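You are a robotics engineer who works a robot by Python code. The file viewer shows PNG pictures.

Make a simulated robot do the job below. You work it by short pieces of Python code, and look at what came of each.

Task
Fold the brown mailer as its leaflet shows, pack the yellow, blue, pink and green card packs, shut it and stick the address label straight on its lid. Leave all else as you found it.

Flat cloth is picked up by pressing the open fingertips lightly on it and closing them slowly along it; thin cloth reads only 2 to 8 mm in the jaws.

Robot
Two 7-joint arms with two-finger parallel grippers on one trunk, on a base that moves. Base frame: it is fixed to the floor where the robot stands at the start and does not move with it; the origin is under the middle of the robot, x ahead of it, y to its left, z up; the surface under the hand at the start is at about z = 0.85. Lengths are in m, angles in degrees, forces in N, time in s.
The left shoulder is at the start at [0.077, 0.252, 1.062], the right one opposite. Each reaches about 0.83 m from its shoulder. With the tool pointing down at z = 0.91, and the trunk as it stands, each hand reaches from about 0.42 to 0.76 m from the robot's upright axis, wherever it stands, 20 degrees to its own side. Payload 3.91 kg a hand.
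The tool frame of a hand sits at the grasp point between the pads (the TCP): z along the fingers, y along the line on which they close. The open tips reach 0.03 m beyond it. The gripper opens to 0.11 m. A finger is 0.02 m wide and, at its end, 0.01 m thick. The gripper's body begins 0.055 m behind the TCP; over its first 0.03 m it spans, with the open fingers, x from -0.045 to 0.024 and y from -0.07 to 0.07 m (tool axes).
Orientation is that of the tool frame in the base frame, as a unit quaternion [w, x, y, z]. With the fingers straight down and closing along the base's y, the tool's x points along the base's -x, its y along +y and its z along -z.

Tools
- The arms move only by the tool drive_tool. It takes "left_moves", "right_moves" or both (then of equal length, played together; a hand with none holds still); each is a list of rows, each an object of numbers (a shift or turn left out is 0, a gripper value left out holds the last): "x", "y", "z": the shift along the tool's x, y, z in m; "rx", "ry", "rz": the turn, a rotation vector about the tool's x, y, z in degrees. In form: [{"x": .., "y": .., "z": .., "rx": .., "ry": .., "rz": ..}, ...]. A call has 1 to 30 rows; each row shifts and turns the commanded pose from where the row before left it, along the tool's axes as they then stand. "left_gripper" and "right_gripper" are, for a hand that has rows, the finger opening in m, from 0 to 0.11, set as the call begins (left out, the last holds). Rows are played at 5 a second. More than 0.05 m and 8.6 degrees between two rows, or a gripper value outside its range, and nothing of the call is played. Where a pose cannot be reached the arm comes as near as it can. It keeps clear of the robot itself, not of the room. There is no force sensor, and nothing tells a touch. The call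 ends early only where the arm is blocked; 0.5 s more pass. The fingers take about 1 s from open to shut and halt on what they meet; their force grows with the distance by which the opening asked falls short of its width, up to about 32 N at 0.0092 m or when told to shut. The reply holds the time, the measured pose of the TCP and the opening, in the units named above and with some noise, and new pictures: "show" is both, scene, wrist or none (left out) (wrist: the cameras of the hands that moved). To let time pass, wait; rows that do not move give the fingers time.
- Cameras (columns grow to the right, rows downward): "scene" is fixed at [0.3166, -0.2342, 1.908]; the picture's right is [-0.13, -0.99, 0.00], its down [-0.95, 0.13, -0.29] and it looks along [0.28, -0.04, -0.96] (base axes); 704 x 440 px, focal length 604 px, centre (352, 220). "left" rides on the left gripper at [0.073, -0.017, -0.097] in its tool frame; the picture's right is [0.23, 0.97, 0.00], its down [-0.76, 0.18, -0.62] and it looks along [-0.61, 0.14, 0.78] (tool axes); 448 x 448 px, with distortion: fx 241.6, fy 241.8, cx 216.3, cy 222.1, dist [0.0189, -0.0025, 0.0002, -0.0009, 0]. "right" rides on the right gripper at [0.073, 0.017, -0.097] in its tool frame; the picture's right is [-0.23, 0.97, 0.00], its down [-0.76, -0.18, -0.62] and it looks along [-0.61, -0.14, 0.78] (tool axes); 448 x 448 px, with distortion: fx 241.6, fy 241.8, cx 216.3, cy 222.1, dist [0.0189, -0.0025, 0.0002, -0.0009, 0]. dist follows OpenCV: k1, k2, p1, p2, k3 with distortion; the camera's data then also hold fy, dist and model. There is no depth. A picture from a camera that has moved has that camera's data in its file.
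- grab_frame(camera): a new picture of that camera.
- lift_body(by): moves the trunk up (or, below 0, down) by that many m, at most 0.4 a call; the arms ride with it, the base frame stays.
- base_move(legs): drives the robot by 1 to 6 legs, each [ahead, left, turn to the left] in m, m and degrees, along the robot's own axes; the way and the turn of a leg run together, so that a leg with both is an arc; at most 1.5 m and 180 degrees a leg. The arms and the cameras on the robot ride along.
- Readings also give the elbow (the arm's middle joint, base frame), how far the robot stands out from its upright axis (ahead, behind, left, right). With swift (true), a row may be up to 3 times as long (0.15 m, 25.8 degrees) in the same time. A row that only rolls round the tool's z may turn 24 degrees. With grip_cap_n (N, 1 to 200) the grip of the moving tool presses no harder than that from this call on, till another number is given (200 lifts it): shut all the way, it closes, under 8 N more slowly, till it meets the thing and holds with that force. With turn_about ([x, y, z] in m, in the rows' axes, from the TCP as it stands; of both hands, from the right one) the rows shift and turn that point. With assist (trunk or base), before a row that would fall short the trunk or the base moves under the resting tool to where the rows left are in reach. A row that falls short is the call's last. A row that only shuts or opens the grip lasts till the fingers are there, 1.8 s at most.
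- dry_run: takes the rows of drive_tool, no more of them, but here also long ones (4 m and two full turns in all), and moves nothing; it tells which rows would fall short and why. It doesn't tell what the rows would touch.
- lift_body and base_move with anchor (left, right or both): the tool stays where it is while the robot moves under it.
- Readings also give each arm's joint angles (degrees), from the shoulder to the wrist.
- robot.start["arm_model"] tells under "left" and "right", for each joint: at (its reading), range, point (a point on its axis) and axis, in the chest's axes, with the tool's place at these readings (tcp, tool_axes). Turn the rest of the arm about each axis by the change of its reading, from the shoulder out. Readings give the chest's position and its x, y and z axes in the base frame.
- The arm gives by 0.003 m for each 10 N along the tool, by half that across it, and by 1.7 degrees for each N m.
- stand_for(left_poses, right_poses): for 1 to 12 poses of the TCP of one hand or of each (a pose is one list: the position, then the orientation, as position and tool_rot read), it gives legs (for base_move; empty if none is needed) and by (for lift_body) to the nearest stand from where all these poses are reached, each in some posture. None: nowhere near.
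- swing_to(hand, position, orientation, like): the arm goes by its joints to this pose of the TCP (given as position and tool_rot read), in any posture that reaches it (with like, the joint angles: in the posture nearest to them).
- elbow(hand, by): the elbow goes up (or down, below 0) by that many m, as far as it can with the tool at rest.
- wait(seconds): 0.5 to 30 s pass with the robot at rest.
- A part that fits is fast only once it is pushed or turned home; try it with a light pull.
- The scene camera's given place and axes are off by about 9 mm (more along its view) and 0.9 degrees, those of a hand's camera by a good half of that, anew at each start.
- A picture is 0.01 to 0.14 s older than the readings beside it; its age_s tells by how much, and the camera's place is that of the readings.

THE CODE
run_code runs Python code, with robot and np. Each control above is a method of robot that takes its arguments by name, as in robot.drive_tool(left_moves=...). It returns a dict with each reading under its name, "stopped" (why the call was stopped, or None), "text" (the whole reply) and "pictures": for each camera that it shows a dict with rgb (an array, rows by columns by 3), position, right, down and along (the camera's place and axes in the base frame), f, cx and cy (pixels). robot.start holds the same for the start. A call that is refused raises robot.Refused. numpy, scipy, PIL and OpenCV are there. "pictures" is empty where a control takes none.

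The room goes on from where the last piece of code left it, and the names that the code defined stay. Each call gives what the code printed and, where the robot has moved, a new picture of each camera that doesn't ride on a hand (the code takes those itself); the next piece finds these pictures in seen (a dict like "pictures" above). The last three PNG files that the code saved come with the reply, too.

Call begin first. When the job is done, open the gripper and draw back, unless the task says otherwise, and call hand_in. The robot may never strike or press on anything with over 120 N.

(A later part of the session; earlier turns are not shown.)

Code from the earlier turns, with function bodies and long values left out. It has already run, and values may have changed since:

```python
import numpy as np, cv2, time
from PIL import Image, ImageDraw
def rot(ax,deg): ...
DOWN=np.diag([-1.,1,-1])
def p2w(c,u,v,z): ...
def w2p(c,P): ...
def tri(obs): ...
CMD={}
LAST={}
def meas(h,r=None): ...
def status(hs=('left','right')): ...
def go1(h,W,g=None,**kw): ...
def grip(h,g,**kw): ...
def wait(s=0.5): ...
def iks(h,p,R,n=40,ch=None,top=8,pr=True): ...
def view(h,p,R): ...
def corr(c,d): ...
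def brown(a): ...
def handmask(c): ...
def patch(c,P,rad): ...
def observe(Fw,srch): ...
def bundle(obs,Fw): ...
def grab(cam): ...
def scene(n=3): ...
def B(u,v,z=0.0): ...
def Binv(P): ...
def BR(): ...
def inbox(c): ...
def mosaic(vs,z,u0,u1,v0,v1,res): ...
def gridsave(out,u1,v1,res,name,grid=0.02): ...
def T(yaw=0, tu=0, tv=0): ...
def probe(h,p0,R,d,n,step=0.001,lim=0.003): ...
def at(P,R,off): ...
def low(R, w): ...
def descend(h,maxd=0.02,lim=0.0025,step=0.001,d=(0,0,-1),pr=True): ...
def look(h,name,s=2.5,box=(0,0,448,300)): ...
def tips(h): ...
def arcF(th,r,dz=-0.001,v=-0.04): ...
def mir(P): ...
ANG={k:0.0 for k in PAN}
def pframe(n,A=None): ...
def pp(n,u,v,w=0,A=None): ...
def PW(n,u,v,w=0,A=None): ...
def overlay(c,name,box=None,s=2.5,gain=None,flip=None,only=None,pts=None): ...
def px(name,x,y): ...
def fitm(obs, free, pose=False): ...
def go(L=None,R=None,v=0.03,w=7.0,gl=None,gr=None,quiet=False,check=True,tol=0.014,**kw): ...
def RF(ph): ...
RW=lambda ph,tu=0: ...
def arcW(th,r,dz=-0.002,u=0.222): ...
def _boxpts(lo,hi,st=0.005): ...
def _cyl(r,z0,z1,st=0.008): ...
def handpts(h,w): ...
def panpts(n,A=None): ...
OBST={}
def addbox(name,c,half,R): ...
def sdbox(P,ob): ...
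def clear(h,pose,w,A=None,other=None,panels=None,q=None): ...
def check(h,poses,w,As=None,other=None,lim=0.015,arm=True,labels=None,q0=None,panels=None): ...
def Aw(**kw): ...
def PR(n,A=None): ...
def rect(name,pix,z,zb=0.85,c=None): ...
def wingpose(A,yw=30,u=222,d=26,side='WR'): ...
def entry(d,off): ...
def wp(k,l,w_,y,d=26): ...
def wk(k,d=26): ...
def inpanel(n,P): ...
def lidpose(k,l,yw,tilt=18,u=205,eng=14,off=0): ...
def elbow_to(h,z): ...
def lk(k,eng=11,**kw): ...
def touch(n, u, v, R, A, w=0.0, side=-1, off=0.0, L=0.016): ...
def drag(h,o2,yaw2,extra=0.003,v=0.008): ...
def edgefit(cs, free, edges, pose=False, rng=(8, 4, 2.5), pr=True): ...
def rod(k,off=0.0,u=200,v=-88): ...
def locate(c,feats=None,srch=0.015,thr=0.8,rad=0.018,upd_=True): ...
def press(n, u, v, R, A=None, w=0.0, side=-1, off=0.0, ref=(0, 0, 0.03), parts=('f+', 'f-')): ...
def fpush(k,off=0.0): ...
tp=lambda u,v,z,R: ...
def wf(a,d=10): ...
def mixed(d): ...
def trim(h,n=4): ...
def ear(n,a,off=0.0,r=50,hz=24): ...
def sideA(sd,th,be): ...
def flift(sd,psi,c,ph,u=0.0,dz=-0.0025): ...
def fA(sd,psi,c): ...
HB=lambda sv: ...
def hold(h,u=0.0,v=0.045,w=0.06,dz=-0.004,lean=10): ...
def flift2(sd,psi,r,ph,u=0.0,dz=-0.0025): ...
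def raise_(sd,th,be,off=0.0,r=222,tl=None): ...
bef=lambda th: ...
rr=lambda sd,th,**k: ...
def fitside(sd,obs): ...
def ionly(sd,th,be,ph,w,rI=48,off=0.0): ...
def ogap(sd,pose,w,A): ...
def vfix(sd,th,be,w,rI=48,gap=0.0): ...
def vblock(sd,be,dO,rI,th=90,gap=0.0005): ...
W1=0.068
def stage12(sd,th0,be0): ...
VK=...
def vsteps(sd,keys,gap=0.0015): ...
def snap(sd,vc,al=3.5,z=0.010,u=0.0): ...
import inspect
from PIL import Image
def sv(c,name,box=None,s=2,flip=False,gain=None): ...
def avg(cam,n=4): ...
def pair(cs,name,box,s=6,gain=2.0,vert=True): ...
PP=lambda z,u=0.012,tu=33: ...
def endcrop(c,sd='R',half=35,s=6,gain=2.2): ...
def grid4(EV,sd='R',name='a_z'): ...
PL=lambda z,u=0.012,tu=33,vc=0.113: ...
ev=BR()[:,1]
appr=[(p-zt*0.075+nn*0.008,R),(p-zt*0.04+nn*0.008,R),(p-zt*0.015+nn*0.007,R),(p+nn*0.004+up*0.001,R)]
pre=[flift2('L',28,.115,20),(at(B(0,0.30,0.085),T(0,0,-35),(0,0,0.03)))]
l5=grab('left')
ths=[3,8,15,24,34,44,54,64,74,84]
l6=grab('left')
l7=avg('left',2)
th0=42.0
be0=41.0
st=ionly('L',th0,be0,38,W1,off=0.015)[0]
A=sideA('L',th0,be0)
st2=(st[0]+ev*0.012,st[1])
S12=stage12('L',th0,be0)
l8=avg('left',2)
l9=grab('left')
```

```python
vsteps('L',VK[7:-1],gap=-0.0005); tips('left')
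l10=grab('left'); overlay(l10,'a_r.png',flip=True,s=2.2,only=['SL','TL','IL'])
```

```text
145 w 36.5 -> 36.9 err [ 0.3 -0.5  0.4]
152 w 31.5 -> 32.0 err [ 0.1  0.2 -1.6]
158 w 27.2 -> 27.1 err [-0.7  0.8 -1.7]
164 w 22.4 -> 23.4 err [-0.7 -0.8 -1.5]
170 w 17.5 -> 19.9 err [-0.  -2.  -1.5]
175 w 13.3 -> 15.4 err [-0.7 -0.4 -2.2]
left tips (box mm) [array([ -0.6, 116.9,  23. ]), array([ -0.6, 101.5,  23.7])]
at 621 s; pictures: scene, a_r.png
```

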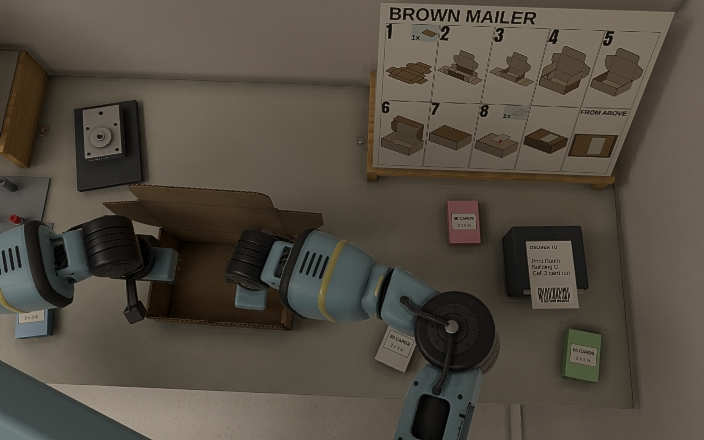

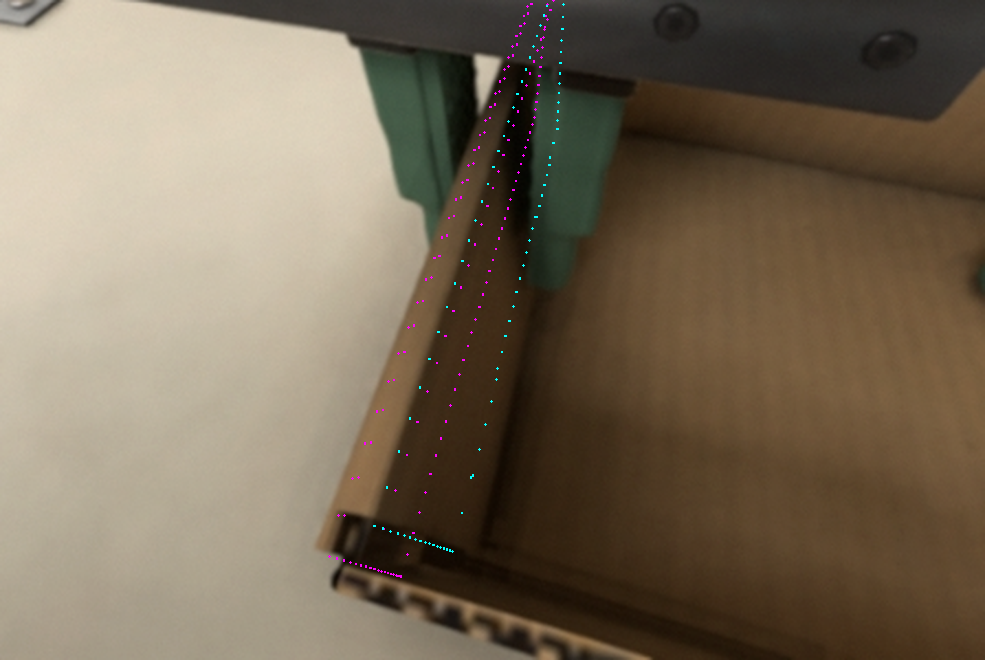

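```python
go1('left',[snap('L',0.1125,0,0.022)],v=0.004,quiet=True)
grip('left',0.0); tips('left')
l11=avg('left',2)
grip('left',0.013); 
VC=0.1125
PL=lambda z,u=0.012,tu=33: tp(u,VC,z,T(0,tu,0))
go1('left',[snap('L',VC,0,0.026)]+[tp(0.012*k/4,VC,0.026+0.001*k,T(0,33*k/4,0)) for k in (1,2,3,4)],v=0.02,w=8,quiet=True)
grip('left',0.0,grip_cap_n=10); tips('left')
l12=avg('left',2)
sv(l11,'a_r',flip=True,gain=1.6); sv(l12,'a_l',flip=True,gain=1.6)
```

```text
L p [0.5615 0.0635 0.9011] err mm [-0.1 -1.3 -0.9] rot [-0.   0.   0.1] w 0.0084 q [106, 29, -92, 99, 82, -85, 68] el [0.47 0.36 1.12]
left tips (box mm) [array([  0.1, 115.4,  21.1]), array([  0.1, 107. ,  21.1])]
L p [0.5607 0.0626 0.9016] err mm [-0.9 -2.2 -0.4] rot [-0.  -0.1 -0.5] w 0.014 q [106, 29, -92, 99, 82, -85, 67] el [0.48 0.36 1.12]
L p [0.557  0.0644 0.9029] err mm [-0.4 -1.3 -2.3] rot [-0.4 -0.  -0.5] w 0.0103 q [106, 35, -100, 121, 43, -79, 91] el [0.47 0.39 1.12]
left tips (box mm) [array([ 12. , 116. ,  27.7]), array([ 11.9, 105.7,  27.8])]
at 627 s; pictures: scene, a_r.png, a_l.png
```

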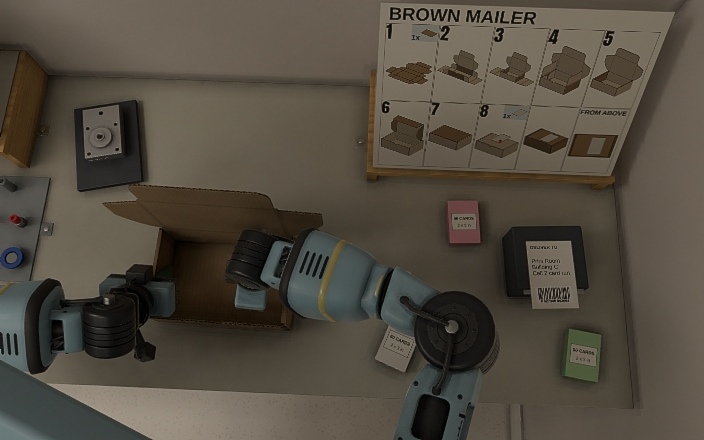

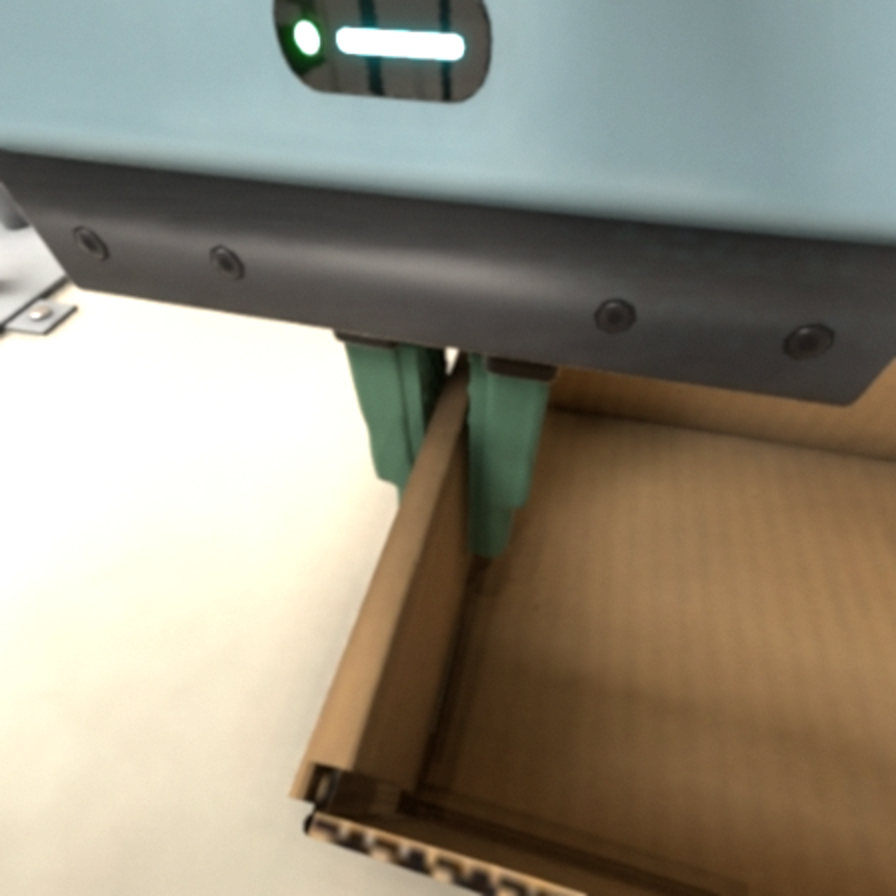

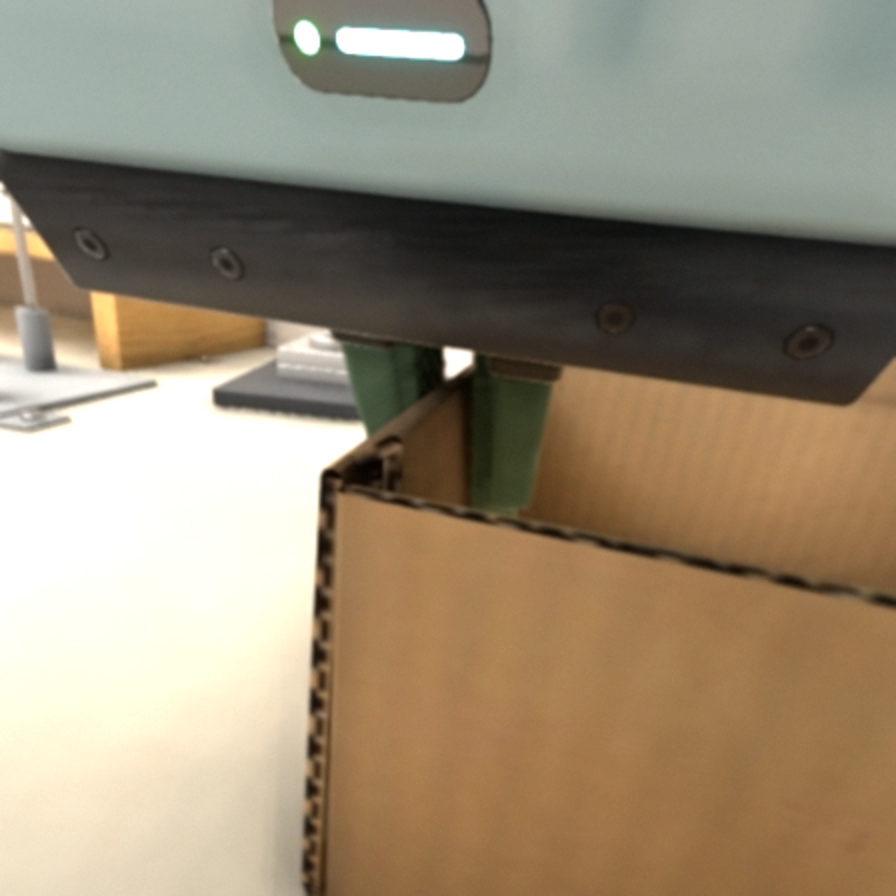

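```python
VC=0.112
grip('left',0.014)
go1('left',[PL(0.020)],v=0.01,quiet=True)
grip('left',0.0,grip_cap_n=25); 
grip('left',0.0,grip_cap_n=11); tips('left')
EV=[avg('left',1)]
for z in (0.010,0.003,-0.002):
    go1('left',[PL(z)],v=0.01,quiet=True,tol=0.025); status(['left']); tips('left')
    EV.append(avg('left',2))
grid4(EV,'L')
```

```text
L p [0.5572 0.0641 0.9034] err mm [-0.2 -1.6 -1.8] rot [ 0.1 -0.2 -0.1] w 0.0142 q [106, 35, -100, 121, 43, -80, 91] el [0.46 0.39 1.12]
L p [0.557  0.0664 0.8956] err mm [-0.3  1.2  0.4] rot [ 0.3  0.1 -0. ] w 0.0085 q [104, 35, -100, 120, 42, -80, 91] el [0.46 0.39 1.11]
L p [0.557  0.0664 0.8955] err mm [-0.3  1.2  0.3] rot [ 0.3  0.1 -0. ] w 0.0085 q [104, 35, -100, 120, 42, -80, 91] el [0.46 0.39 1.11]
left tips (box mm) [array([ 11.4, 117.5,  20.3]), array([ 11.4, 109. ,  20.3])]
L p [0.557  0.0664 0.8954] err mm [-0.3  1.2 10.2] rot [ 0.2 -0.1 -0.1] w 0.0086 q [104, 35, -100, 120, 42, -80, 91] el [0.46 0.39 1.11]
left tips (box mm) [array([ 11.5, 117.5,  20.3]), array([ 11.5, 108.9,  20.2])]
L p [0.5572 0.0652 0.8909] err mm [-0.1 -0.  12.7] rot [0.4 0.9 0.1] w 0.0092 q [104, 34, -101, 119, 43, -79, 91] el [0.47 0.39 1.11]
left tips (box mm) [array([ 11.5, 116.7,  15.5]), array([ 11.5, 107.5,  15.5])]
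L p [0.5562 0.0657 0.8903] err mm [-1.1  0.5 17.1] rot [0.4 0.9 0.3] w 0.0098 q [104, 34, -101, 119, 43, -79, 91] el [0.46 0.39 1.11]
left tips (box mm) [array([ 10.4, 117.4,  14.9]), array([ 10.4, 107.6,  14.9])]
at 632 s; pictures: scene, a_z.png
```

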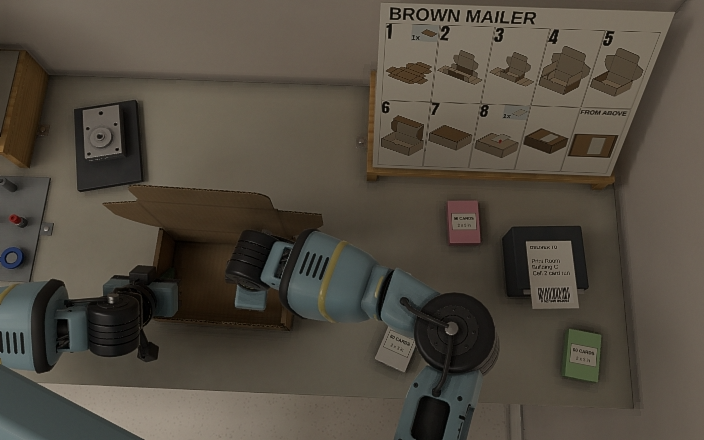

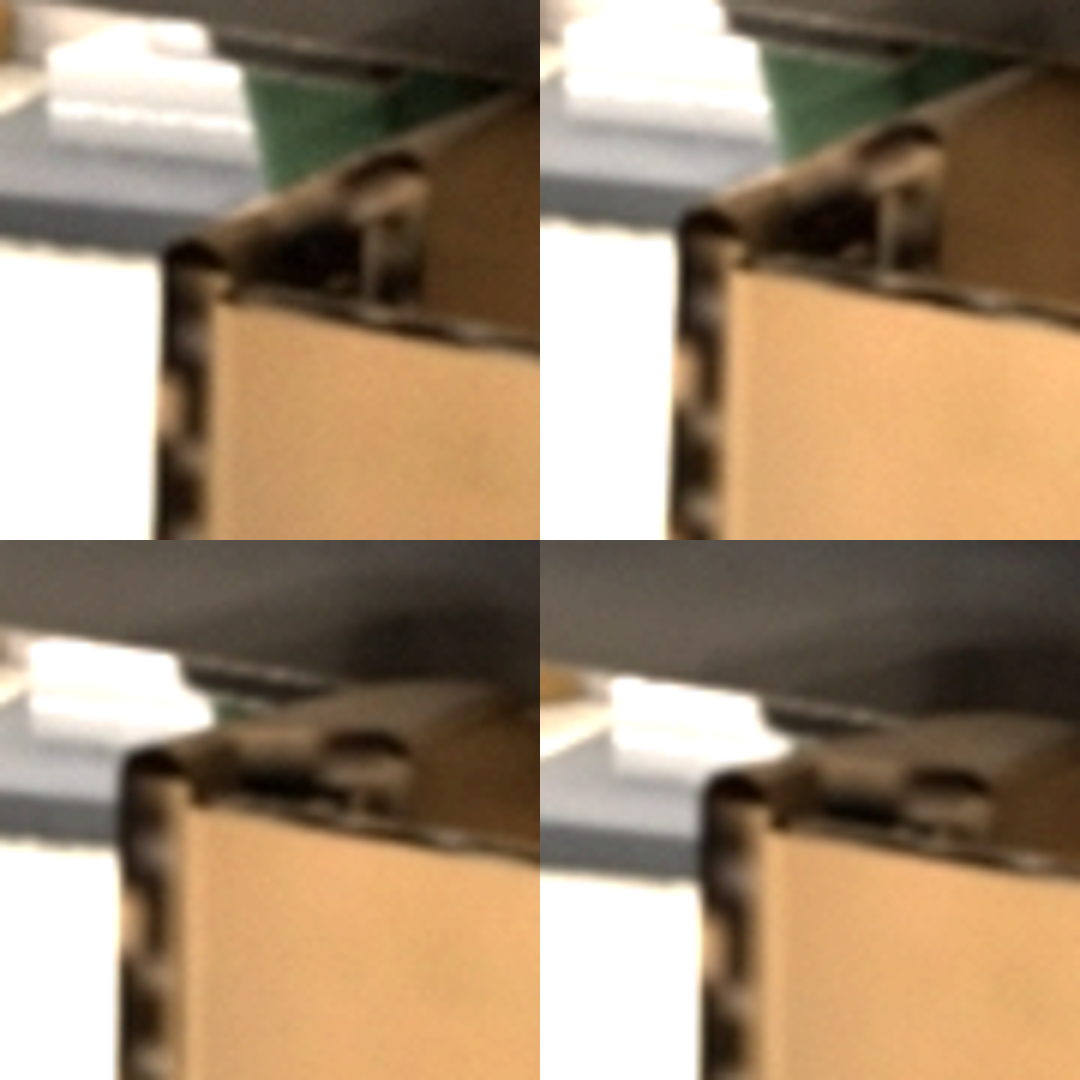

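```python
go1('left',[PL(-0.004)],g=0.0,grip_cap_n=7,v=0.01,quiet=True,tol=0.025); status(['left']); tips('left')
EV=[avg('left',1)]
go1('left',[PL(0.001)],v=0.02,quiet=True,tol=0.025)
r=grip('left',0.022,grip_cap_n=200,tol=0.025); EV.append(avg('left',1))
for z in (0.018,0.032):
    go1('left',[PL(z)],v=0.012,quiet=True,tol=0.025); tips('left')
    EV.append(avg('left',2))
grid4(EV,'L'); sv(EV[-1],'a_l',flip=True,gain=1.5)
```

```text
L p [0.5573 0.0648 0.8892] err mm [ 0.  -0.4 18. ] rot [0.6 1.3 0.1] w 0.0098 q [104, 34, -100, 119, 43, -79, 90] el [0.46 0.39 1.11]
left tips (box mm) [array([ 11.4, 116.7,  13.7]), array([ 11.5, 106.9,  13.6])]
L p [0.5561 0.0646 0.889 ] err mm [-1.2 -0.6 12.8] rot [-0.1  1.6 -0.2] w 0.0214 q [104, 35, -100, 119, 43, -78, 90] el [0.46 0.39 1.11]
left tips (box mm) [array([ 10.5, 122.4,  17.9]), array([ 10.4, 101. ,  17.9])]
left tips (box mm) [array([ 12. , 122.7,  31.4]), array([ 11.9, 101.3,  31.4])]
at 635 s; pictures: scene, a_z.png, a_l.png
```

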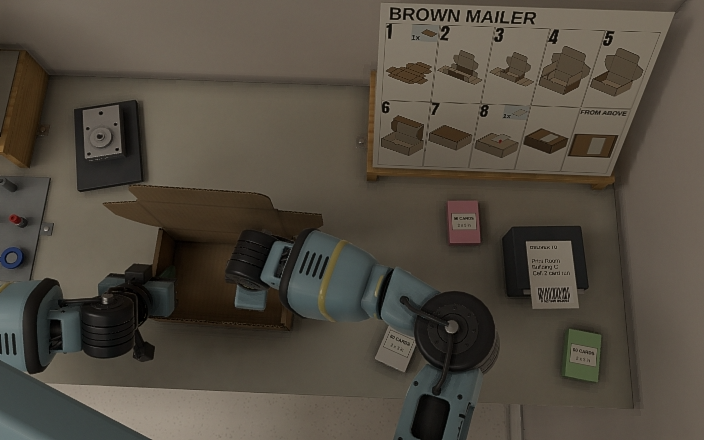

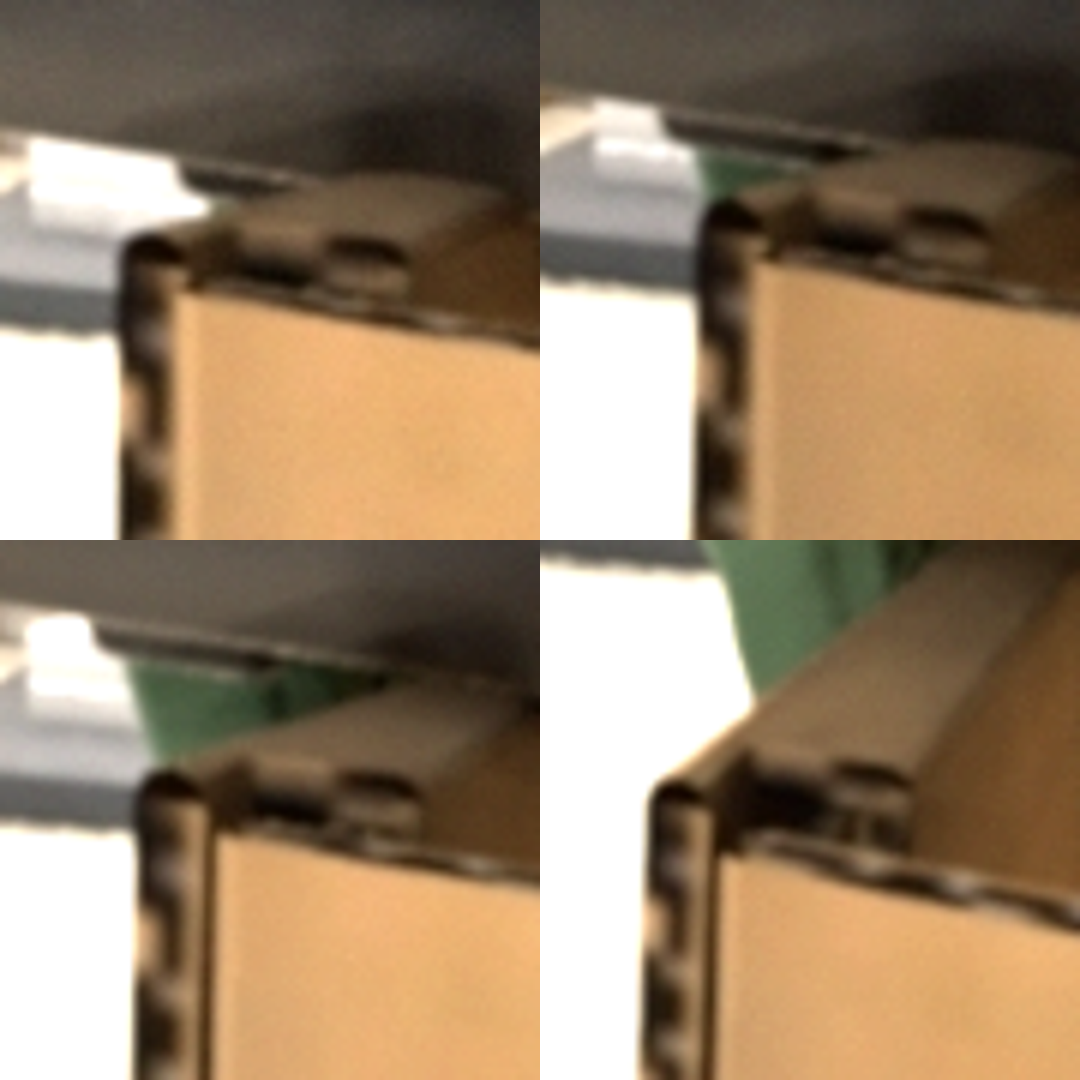

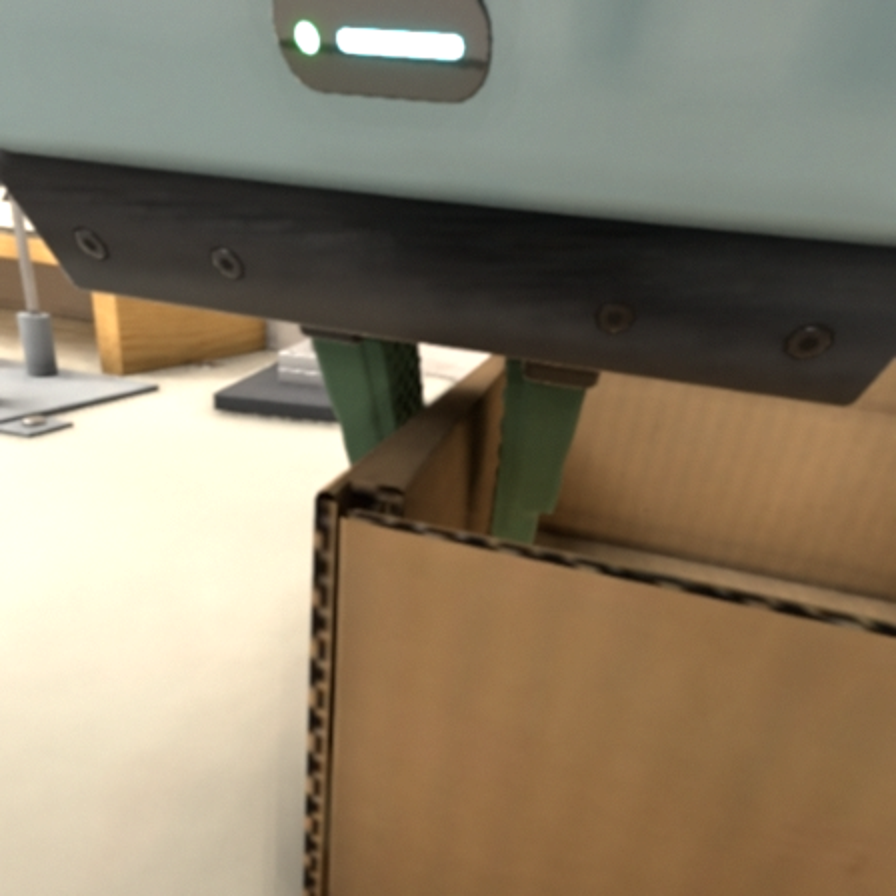

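```python
grip('left',0.05)
ANG.update(SL=90,TL=90,IL=90)
go1('left',[tp(0.0,0.105,0.05,T(0,15,0)),tp(0.0,0.10,0.11,T(0,0,0))],quiet=True)
l13=avg('left',2); sv(l13,'a_l',flip=True,gain=1.4)
go1('right',[tp(0,-0.045,0.03,T(90,0,10)),tp(0,-0.06,0.13,T(90,0,10))],quiet=True)
go(L=[tp(-0.06,0.33,0.15,T(0,0,0))],R=[tp(-0.04,-0.30,0.17,T(0,0,0))],gl=0.1,gr=0.1,w=8,quiet=True); status()
l14=avg('left',2); sv(l14,'a_r',flip=True)
s3=scene(); overlay(s3,'a_s.png',box=(60,130,380,380),s=3.2)
```

```text
L p [0.5578 0.0663 0.9055] err mm [ 0.5  1.1 -1.7] rot [-0.1 -0.1 -0.4] w 0.0507 q [106, 35, -100, 121, 43, -80, 91] el [0.47 0.39 1.12]
L p [0.547  0.2908 1.0278] err mm [ 0.9  0.9 -2.2] rot [ 0.   0.1 -0.5] w 0.0999 q [115, 66, -84, 115, 94, -97, 46] el [0.36 0.53 1.18]
R p [ 0.4406 -0.3296  1.0495] err mm [ 0.3  1.8 -0.5] rot [ 0.1 -0.   0.2] w 0.1002 q [139, 60, -109, 117, 103, -88, 56] el [ 0.2  -0.53  1.24]
at 643 s; pictures: scene, a_l.png, a_r.png, a_s.png
```

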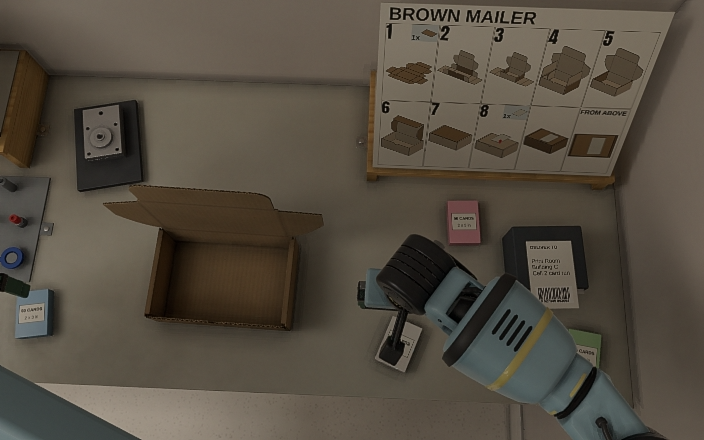

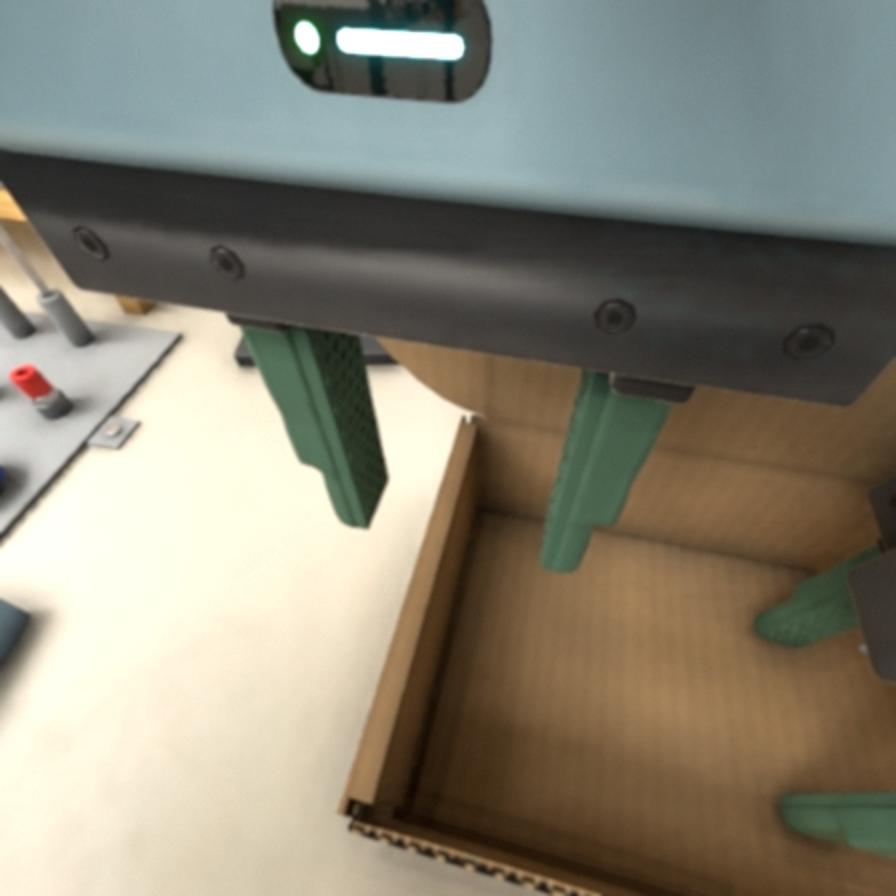

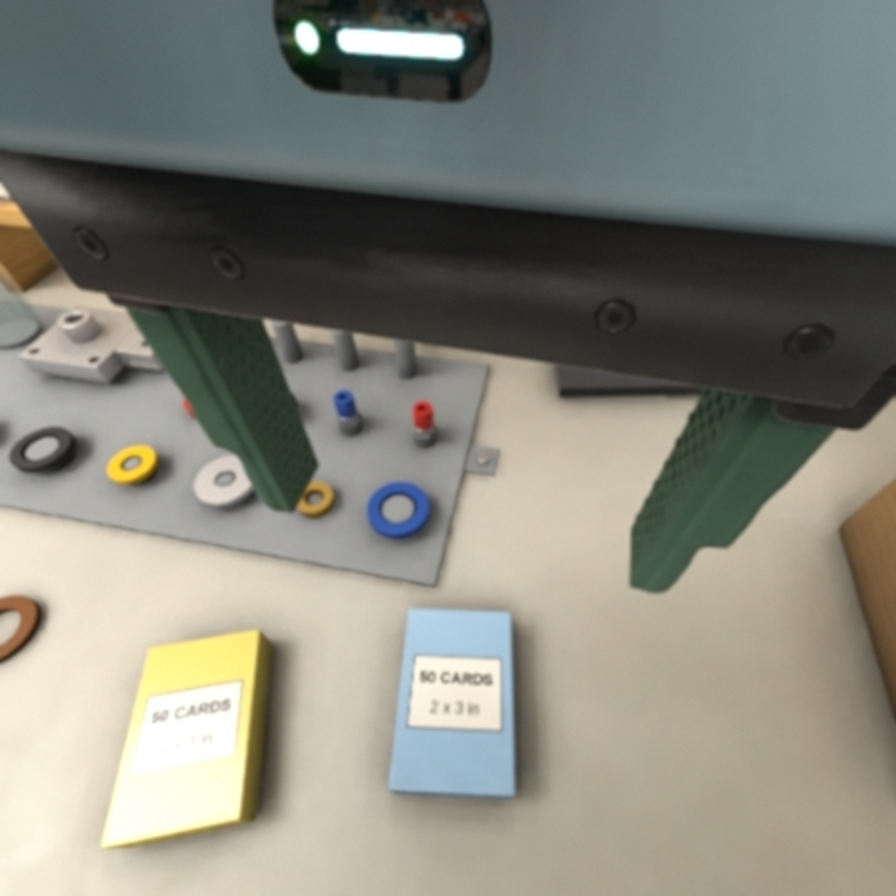

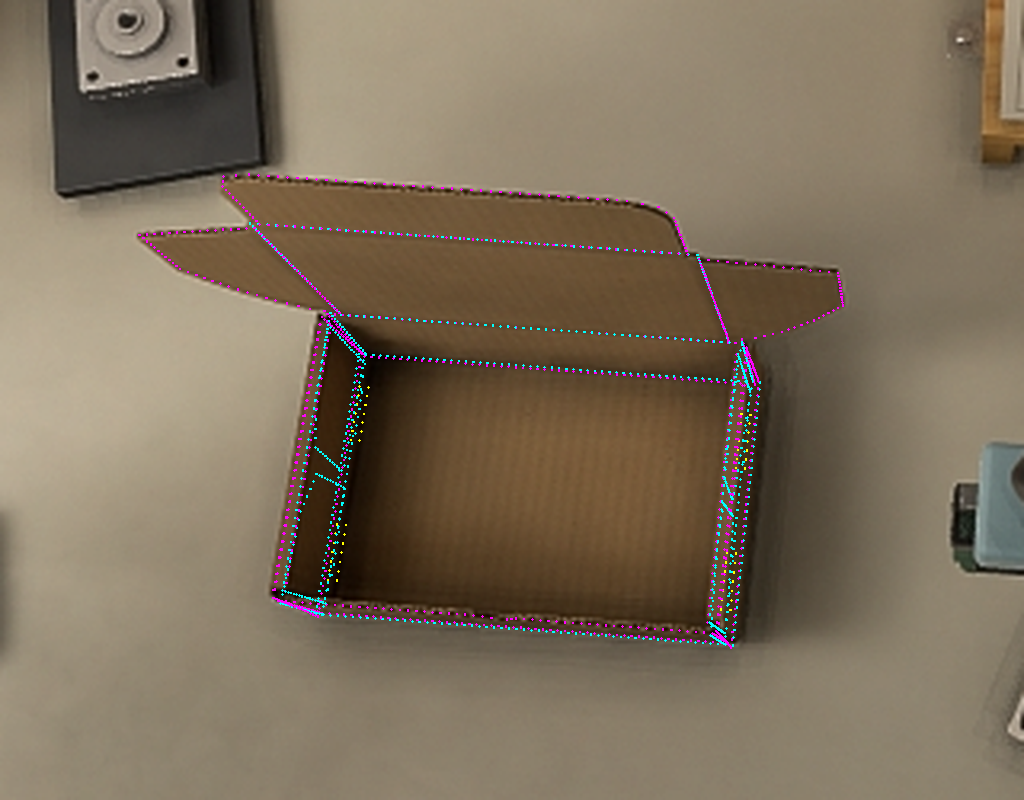

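```python
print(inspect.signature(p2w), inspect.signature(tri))
def fl2(X,Y,s=2): return (447.5-(X+0.5)/s, 447.5-(Y+0.5)/s)
def packfit(c,pts,z,conv=fl2):
    P=np.array([np.ravel(p2w(c,*conv(*p),z)) for p in pts])
    cen=P.mean(0); a=(P[0]+P[1]-P[2]-P[3])/2; b=(P[0]+P[3]-P[1]-P[2])/2
    yaw=(np.degrees(np.arctan2(a[1],a[0]))*2+ (np.degrees(np.arctan2(b[1],b[0]))-90))/3
    print('centre',np.round(cen,4),'L %.1f W %.1f yaw %.1f'%(np.linalg.norm(a)*1000,np.linalg.norm(b)*1000,yaw))
    return cen,yaw
PK={}
PK['blue']=packfit(l14,[(410,609),(512,611),(515,795),(391,790)],0.869)
PK['yellow']=packfit(l14,[(149,648),(260,631),(243,819),(103,845)],0.869)
# height of yellow from its near right vertical edge
print(np.ravel(p2w(l14,*fl2(243,819),0.869)),np.ravel(p2w(l14,*fl2(254,819),0.85)),np.ravel(p2w(l14,*fl2(260,631),0.869)),np.ravel(p2w(l14,*fl2(270,642),0.85)))
```

```text
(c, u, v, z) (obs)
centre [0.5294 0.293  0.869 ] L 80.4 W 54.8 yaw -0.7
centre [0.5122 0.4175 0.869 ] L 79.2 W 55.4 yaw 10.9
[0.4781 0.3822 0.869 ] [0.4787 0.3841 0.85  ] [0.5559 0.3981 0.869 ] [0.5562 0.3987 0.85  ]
at 643 s; pictures: none, as the robot has not moved
```

```python
def wp_(x,y,z,yaw):
    R=rot('z',yaw)@DOWN; return (np.array([x,y,0.85+z+0.03]),R)
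def packover(c,cen,yaw,name,z=0.869,s=2):
    im=Image.fromarray(c['rgb']).resize((448*s,448*s),Image.BICUBIC); d=ImageDraw.Draw(im)
    Rz=rot('z',yaw); Q=[np.array([cen[0],cen[1],z])+Rz@np.array([a*0.04,b*0.0275,0]) for a,b in ((1,1),(1,-1),(-1,-1),(-1,1),(1,1))]
    P=[tuple((np.ravel(w2p(c,q))+0.5)*s) for q in Q]; d.line(P,fill=(255,0,0),width=1); im.rotate(180).save(name+'.png')
cen,yw=PK['yellow']
go1('left',[wp_(cen[0],cen[1],0.12,yw),wp_(cen[0],cen[1],0.05,yw)],g=0.085,quiet=True); status(['left'])
c=avg('left',2); packover(c,cen,yw,'a_l')
```

```text
L p [0.513  0.4175 0.9275] err mm [ 0.8  0.  -2.5] rot [ 0.1  0.  -0.4] w 0.0848 q [102, 86, -88, 116, 85, -82, 50] el [0.26 0.59 1.16]
at 645 s; pictures: scene, a_l.png
```

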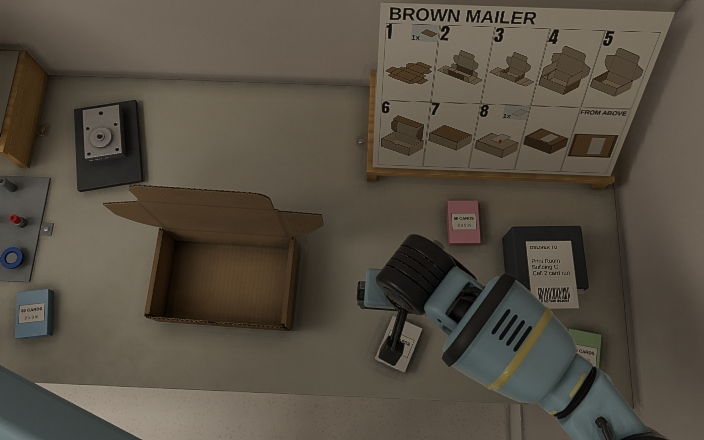

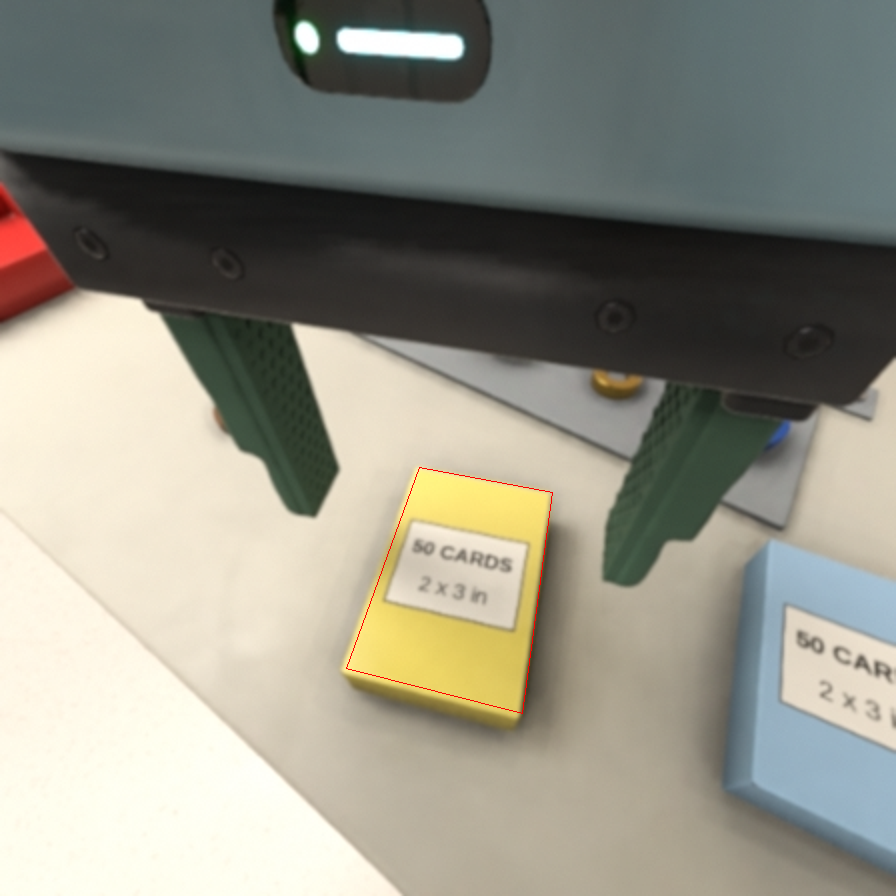

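```python
def pick(h,cen,yw,zt=0.006):
    go1(h,[wp_(cen[0],cen[1],0.02,yw)],v=0.02,quiet=True)
    go1(h,[wp_(cen[0],cen[1],zt,yw)],v=0.008,quiet=True)
    go1(h,[CMD[h]],g=0.0,grip_cap_n=20,quiet=True); wait(0.5)
    z0=meas(h)[0][2]-0.88; print('width',LAST[h+'_width'],'tip z',round(z0,4))
    go1(h,[wp_(cen[0],cen[1],0.03,yw)],v=0.012,quiet=True)
    go1(h,[wp_(cen[0],cen[1],0.13,yw)],quiet=True); print('width',LAST[h+'_width'])
    return z0
def place(h,u,v,zsurf,z0,wo=0.070):
    R=T(0)
    go1(h,[tp(u,v,0.125,R)],quiet=True)
    go1(h,[tp(u,v,zsurf+z0+0.010,R)],v=0.02,quiet=True)
    go1(h,[tp(u,v,zsurf+z0-0.0015,R)],v=0.004,quiet=True); tips(h)
    go1(h,[CMD[h]],g=wo,grip_cap_n=200,quiet=True); wait(0.5)
    go1(h,[tp(u,v,0.06,R)],v=0.015,quiet=True)
    go1(h,[tp(u,v,0.125,R)],quiet=True)
z0=pick('left',cen,yw)
place('left',0.012,0.044,0.0024,z0)
c=avg('left',2); sv(c,'a_l',flip=True)
```

```text
width 0.0542 tip z 0.0046
width 0.0542
left tips (box mm) [array([12.1, 71.2,  7.2]), array([12., 17.,  7.])]
at 660 s; pictures: scene, a_l.png
```

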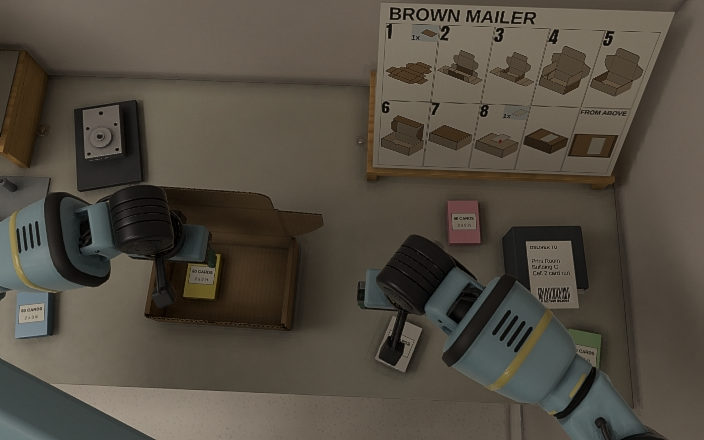

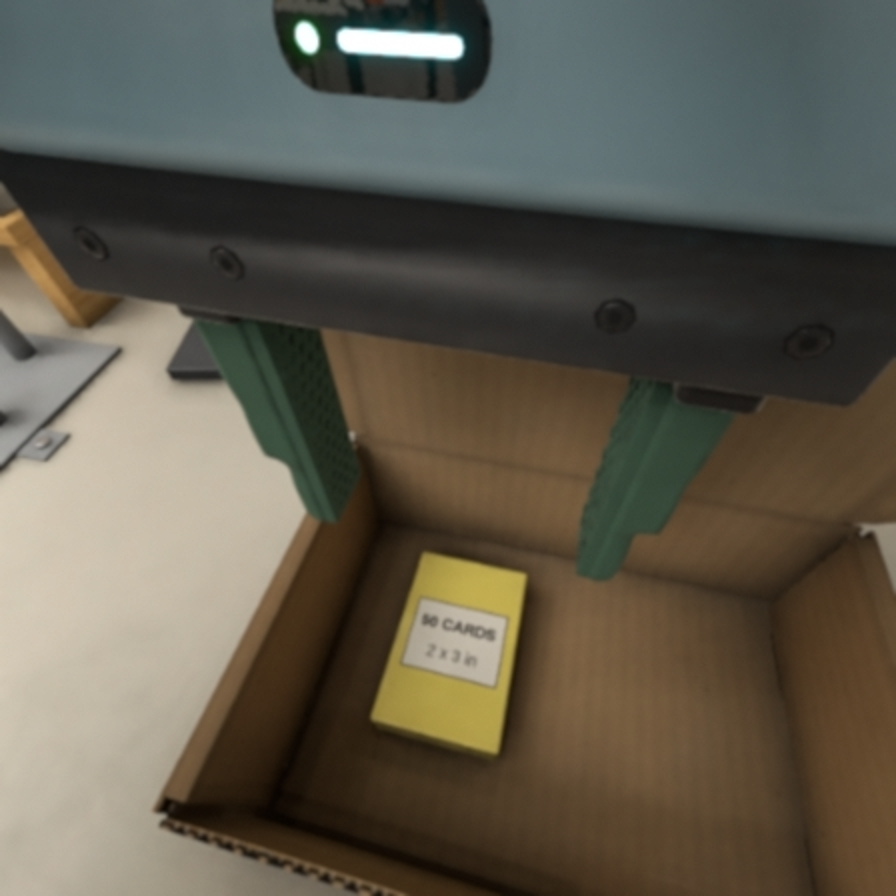

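```python
for z in (0.870,0.8725,0.875): packfit(c,[(423,552),(527,573),(500,752),(371,718)],z)
cen,yw=PK['blue']
go1('left',[wp_(cen[0],cen[1],0.13,yw),wp_(cen[0],cen[1],0.05,yw)],g=0.085,quiet=True)
c=avg('left',1); packover(c,cen,yw,'a_r')
z0=pick('left',cen,yw)
place('left',0.012,-0.044,0.0024,z0)
c=avg('left',2); sv(c,'a_l',flip=True)
```

```text
centre [ 0.5601 -0.0035  0.87  ] L 80.9 W 56.3 yaw -11.2
centre [ 0.5593 -0.0035  0.8725] L 80.0 W 55.7 yaw -11.2
centre [ 0.5585 -0.0036  0.875 ] L 79.2 W 55.1 yaw -11.2
width 0.0543 tip z 0.0041
width 0.0543
left tips (box mm) [array([ 10.6, -16. ,   7.3]), array([ 10.6, -70.3,   7.3])]
at 677 s; pictures: scene, a_r.png, a_l.png
```

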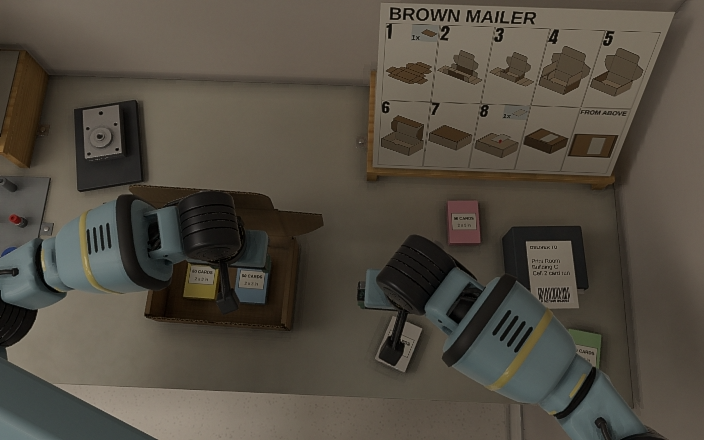

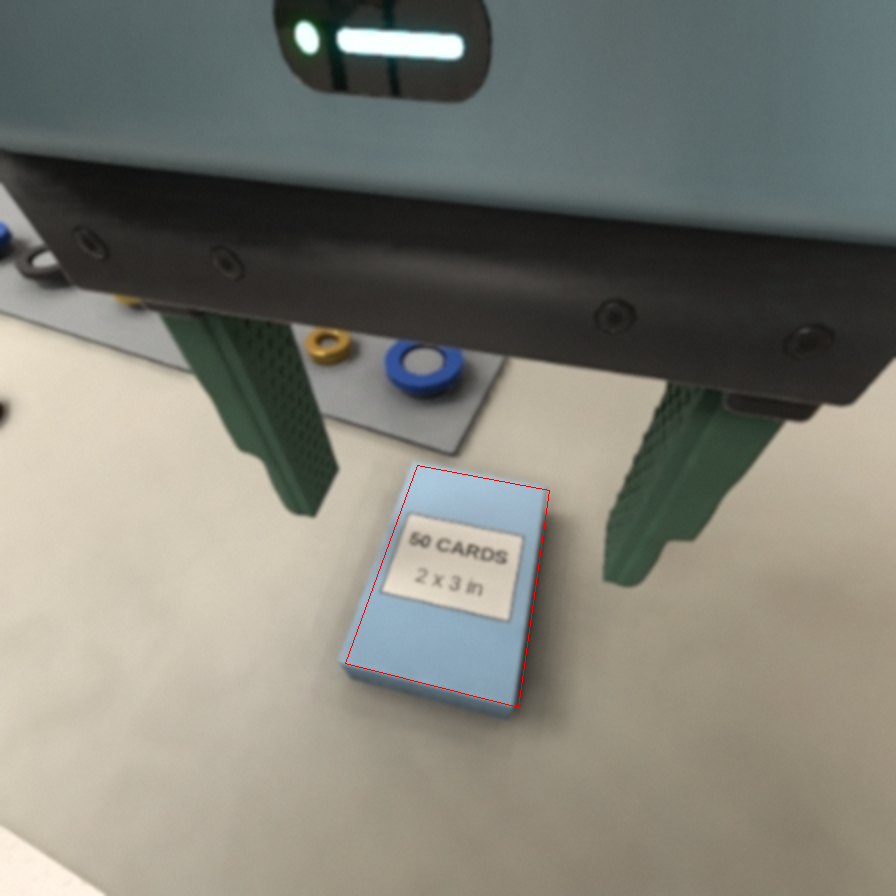

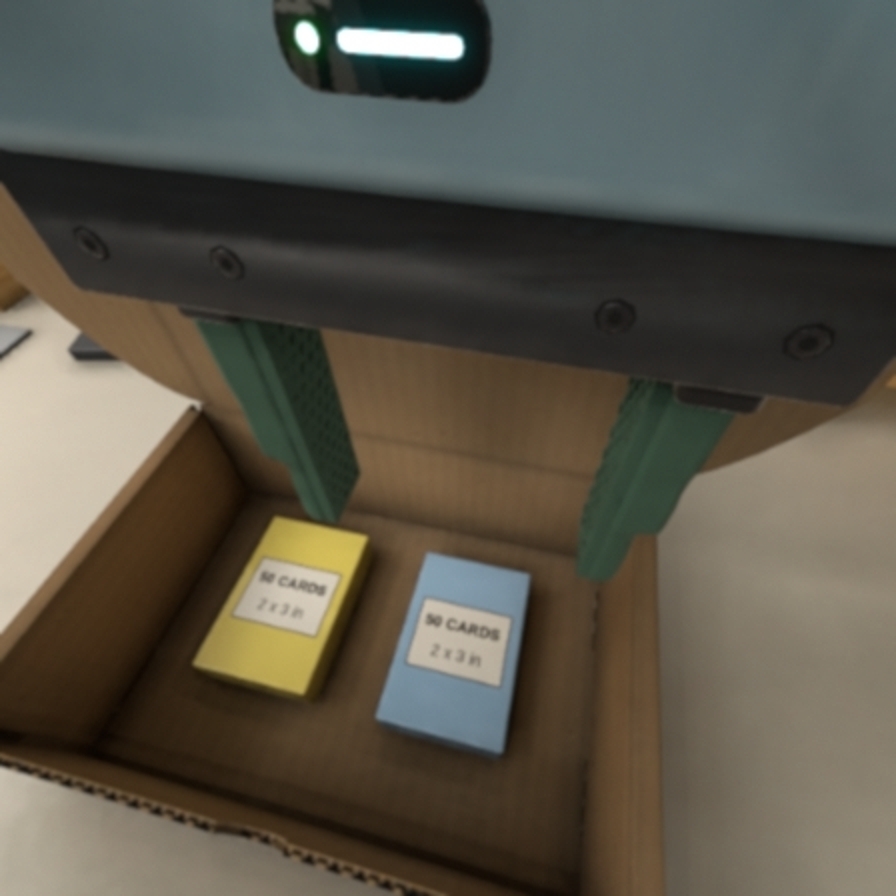

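```python
go1('left',[tp(-0.02,0.10,0.14,T(0)),tp(-0.06,0.28,0.15,T(0))],quiet=True)
go1('right',[wp_(0.575,-0.465,0.13,-7)],g=0.078,quiet=True); status(['right'])
c=avg('right',2); packover(c,(0.597,-0.479),-7,'a_r')
print(OBST['disp'],OBST['stand'],OBST['rightwall'])
```

```text
R p [ 0.5747 -0.4649  1.0085] err mm [-0.3  0.1 -1.5] rot [ 0.1  0.1 -0.2] w 0.0784 q [127, 49, -108, 71, 101, -86, 18] el [ 0.27 -0.49  1.22]
(array([ 0.5063, -0.5991,  0.88  ]), array([0.0551, 0.0644, 0.03  ]), array([[ 0.9776,  0.2103,  0.    ],
       [-0.2103,  0.9776,  0.    ],
       [ 0.    ,  0.    ,  1.    ]])) (array([ 0.7744, -0.5561,  0.868 ]), array([0.11 , 0.225, 0.018]), array([[ 0.9863,  0.165 ,  0.    ],
       [-0.165 ,  0.9863,  0.    ],
       [ 0.    ,  0.    ,  1.    ]])) (array([ 0.6152, -0.8193,  1.2   ]), array([1.5 , 0.05, 0.5 ]), array([[ 0.9863,  0.165 ,  0.    ],
       [-0.165 ,  0.9863,  0.    ],
       [ 0.    ,  0.    ,  1.    ]]))
at 682 s; pictures: scene, a_r.png
```

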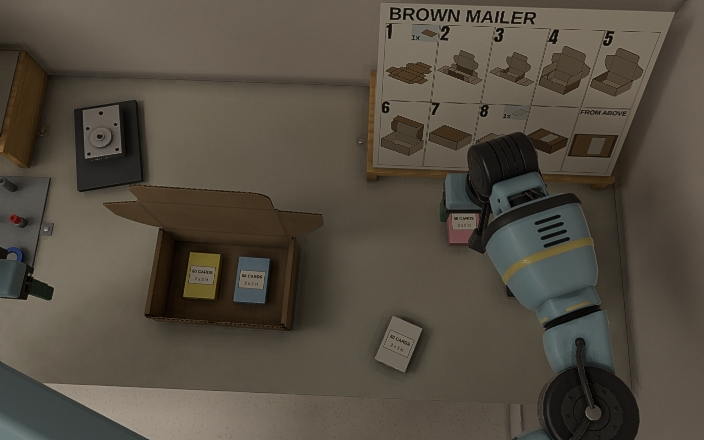

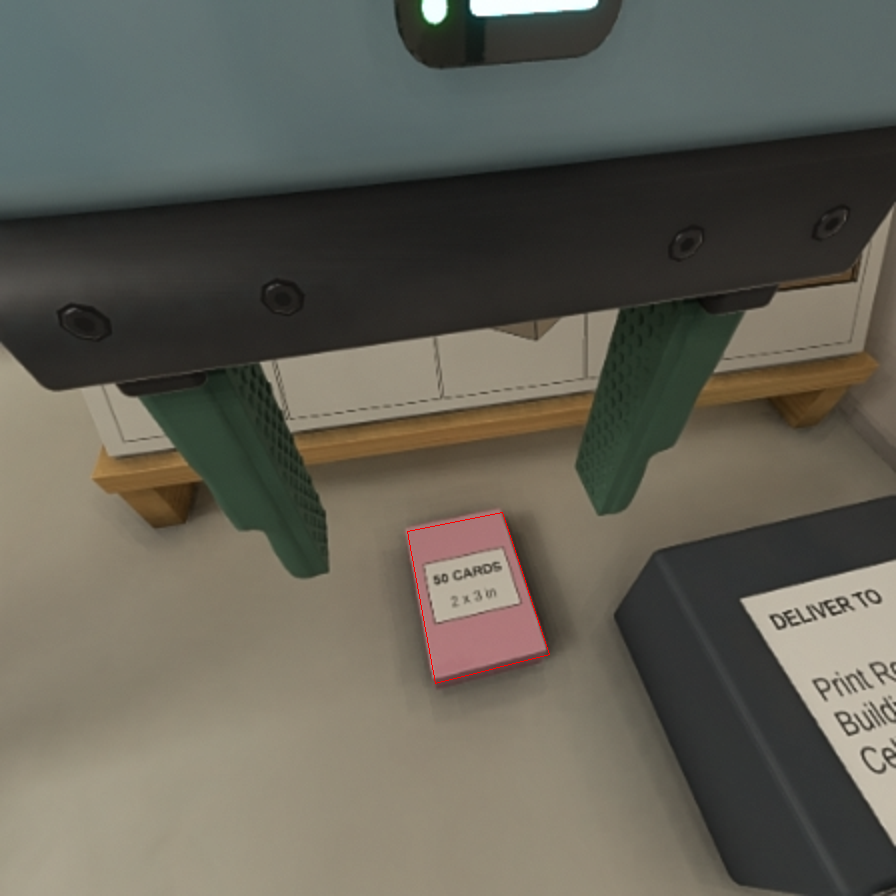

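```python
cen,yw=packfit(c,[(407,526),(501,510),(549,650),(434,678)],0.870)
print(check('right',[wp_(cen[0],cen[1],0.05,yw),wp_(cen[0],cen[1],0.005,yw)],0.074,lim=0.03))
go1('right',[wp_(cen[0],cen[1],0.10,yw),wp_(cen[0],cen[1],0.06,yw)],g=0.074,quiet=True)
z0=pick('right',cen,yw)
go1('right',[tp(-0.01,-0.25,0.135,T(0)),tp(0.0,-0.10,0.125,T(0))],quiet=True)
place('right',0.012,0.044,0.0024+0.0205,z0)
c=avg('right',2); sv(c,'a_r',flip=True)
```

```text
centre [ 0.5986 -0.4792  0.87  ] L 80.2 W 54.9 yaw -7.5
0 q [ 118   44 -109   60  101  -78   13] m36 f-/disp:25
1 q [ 113   43 -109   58  100  -74   12] m37 f+/table:5 f-/table:5 f+/pink:8 f-/pink:9 f-/disp:19
None
width 0.0543 tip z 0.0076
width 0.0543
right tips (box mm) [array([12.2, 71.6, 31.8]), array([12.1, 17.3, 31.6])]
at 700 s; pictures: scene, a_r.png
```

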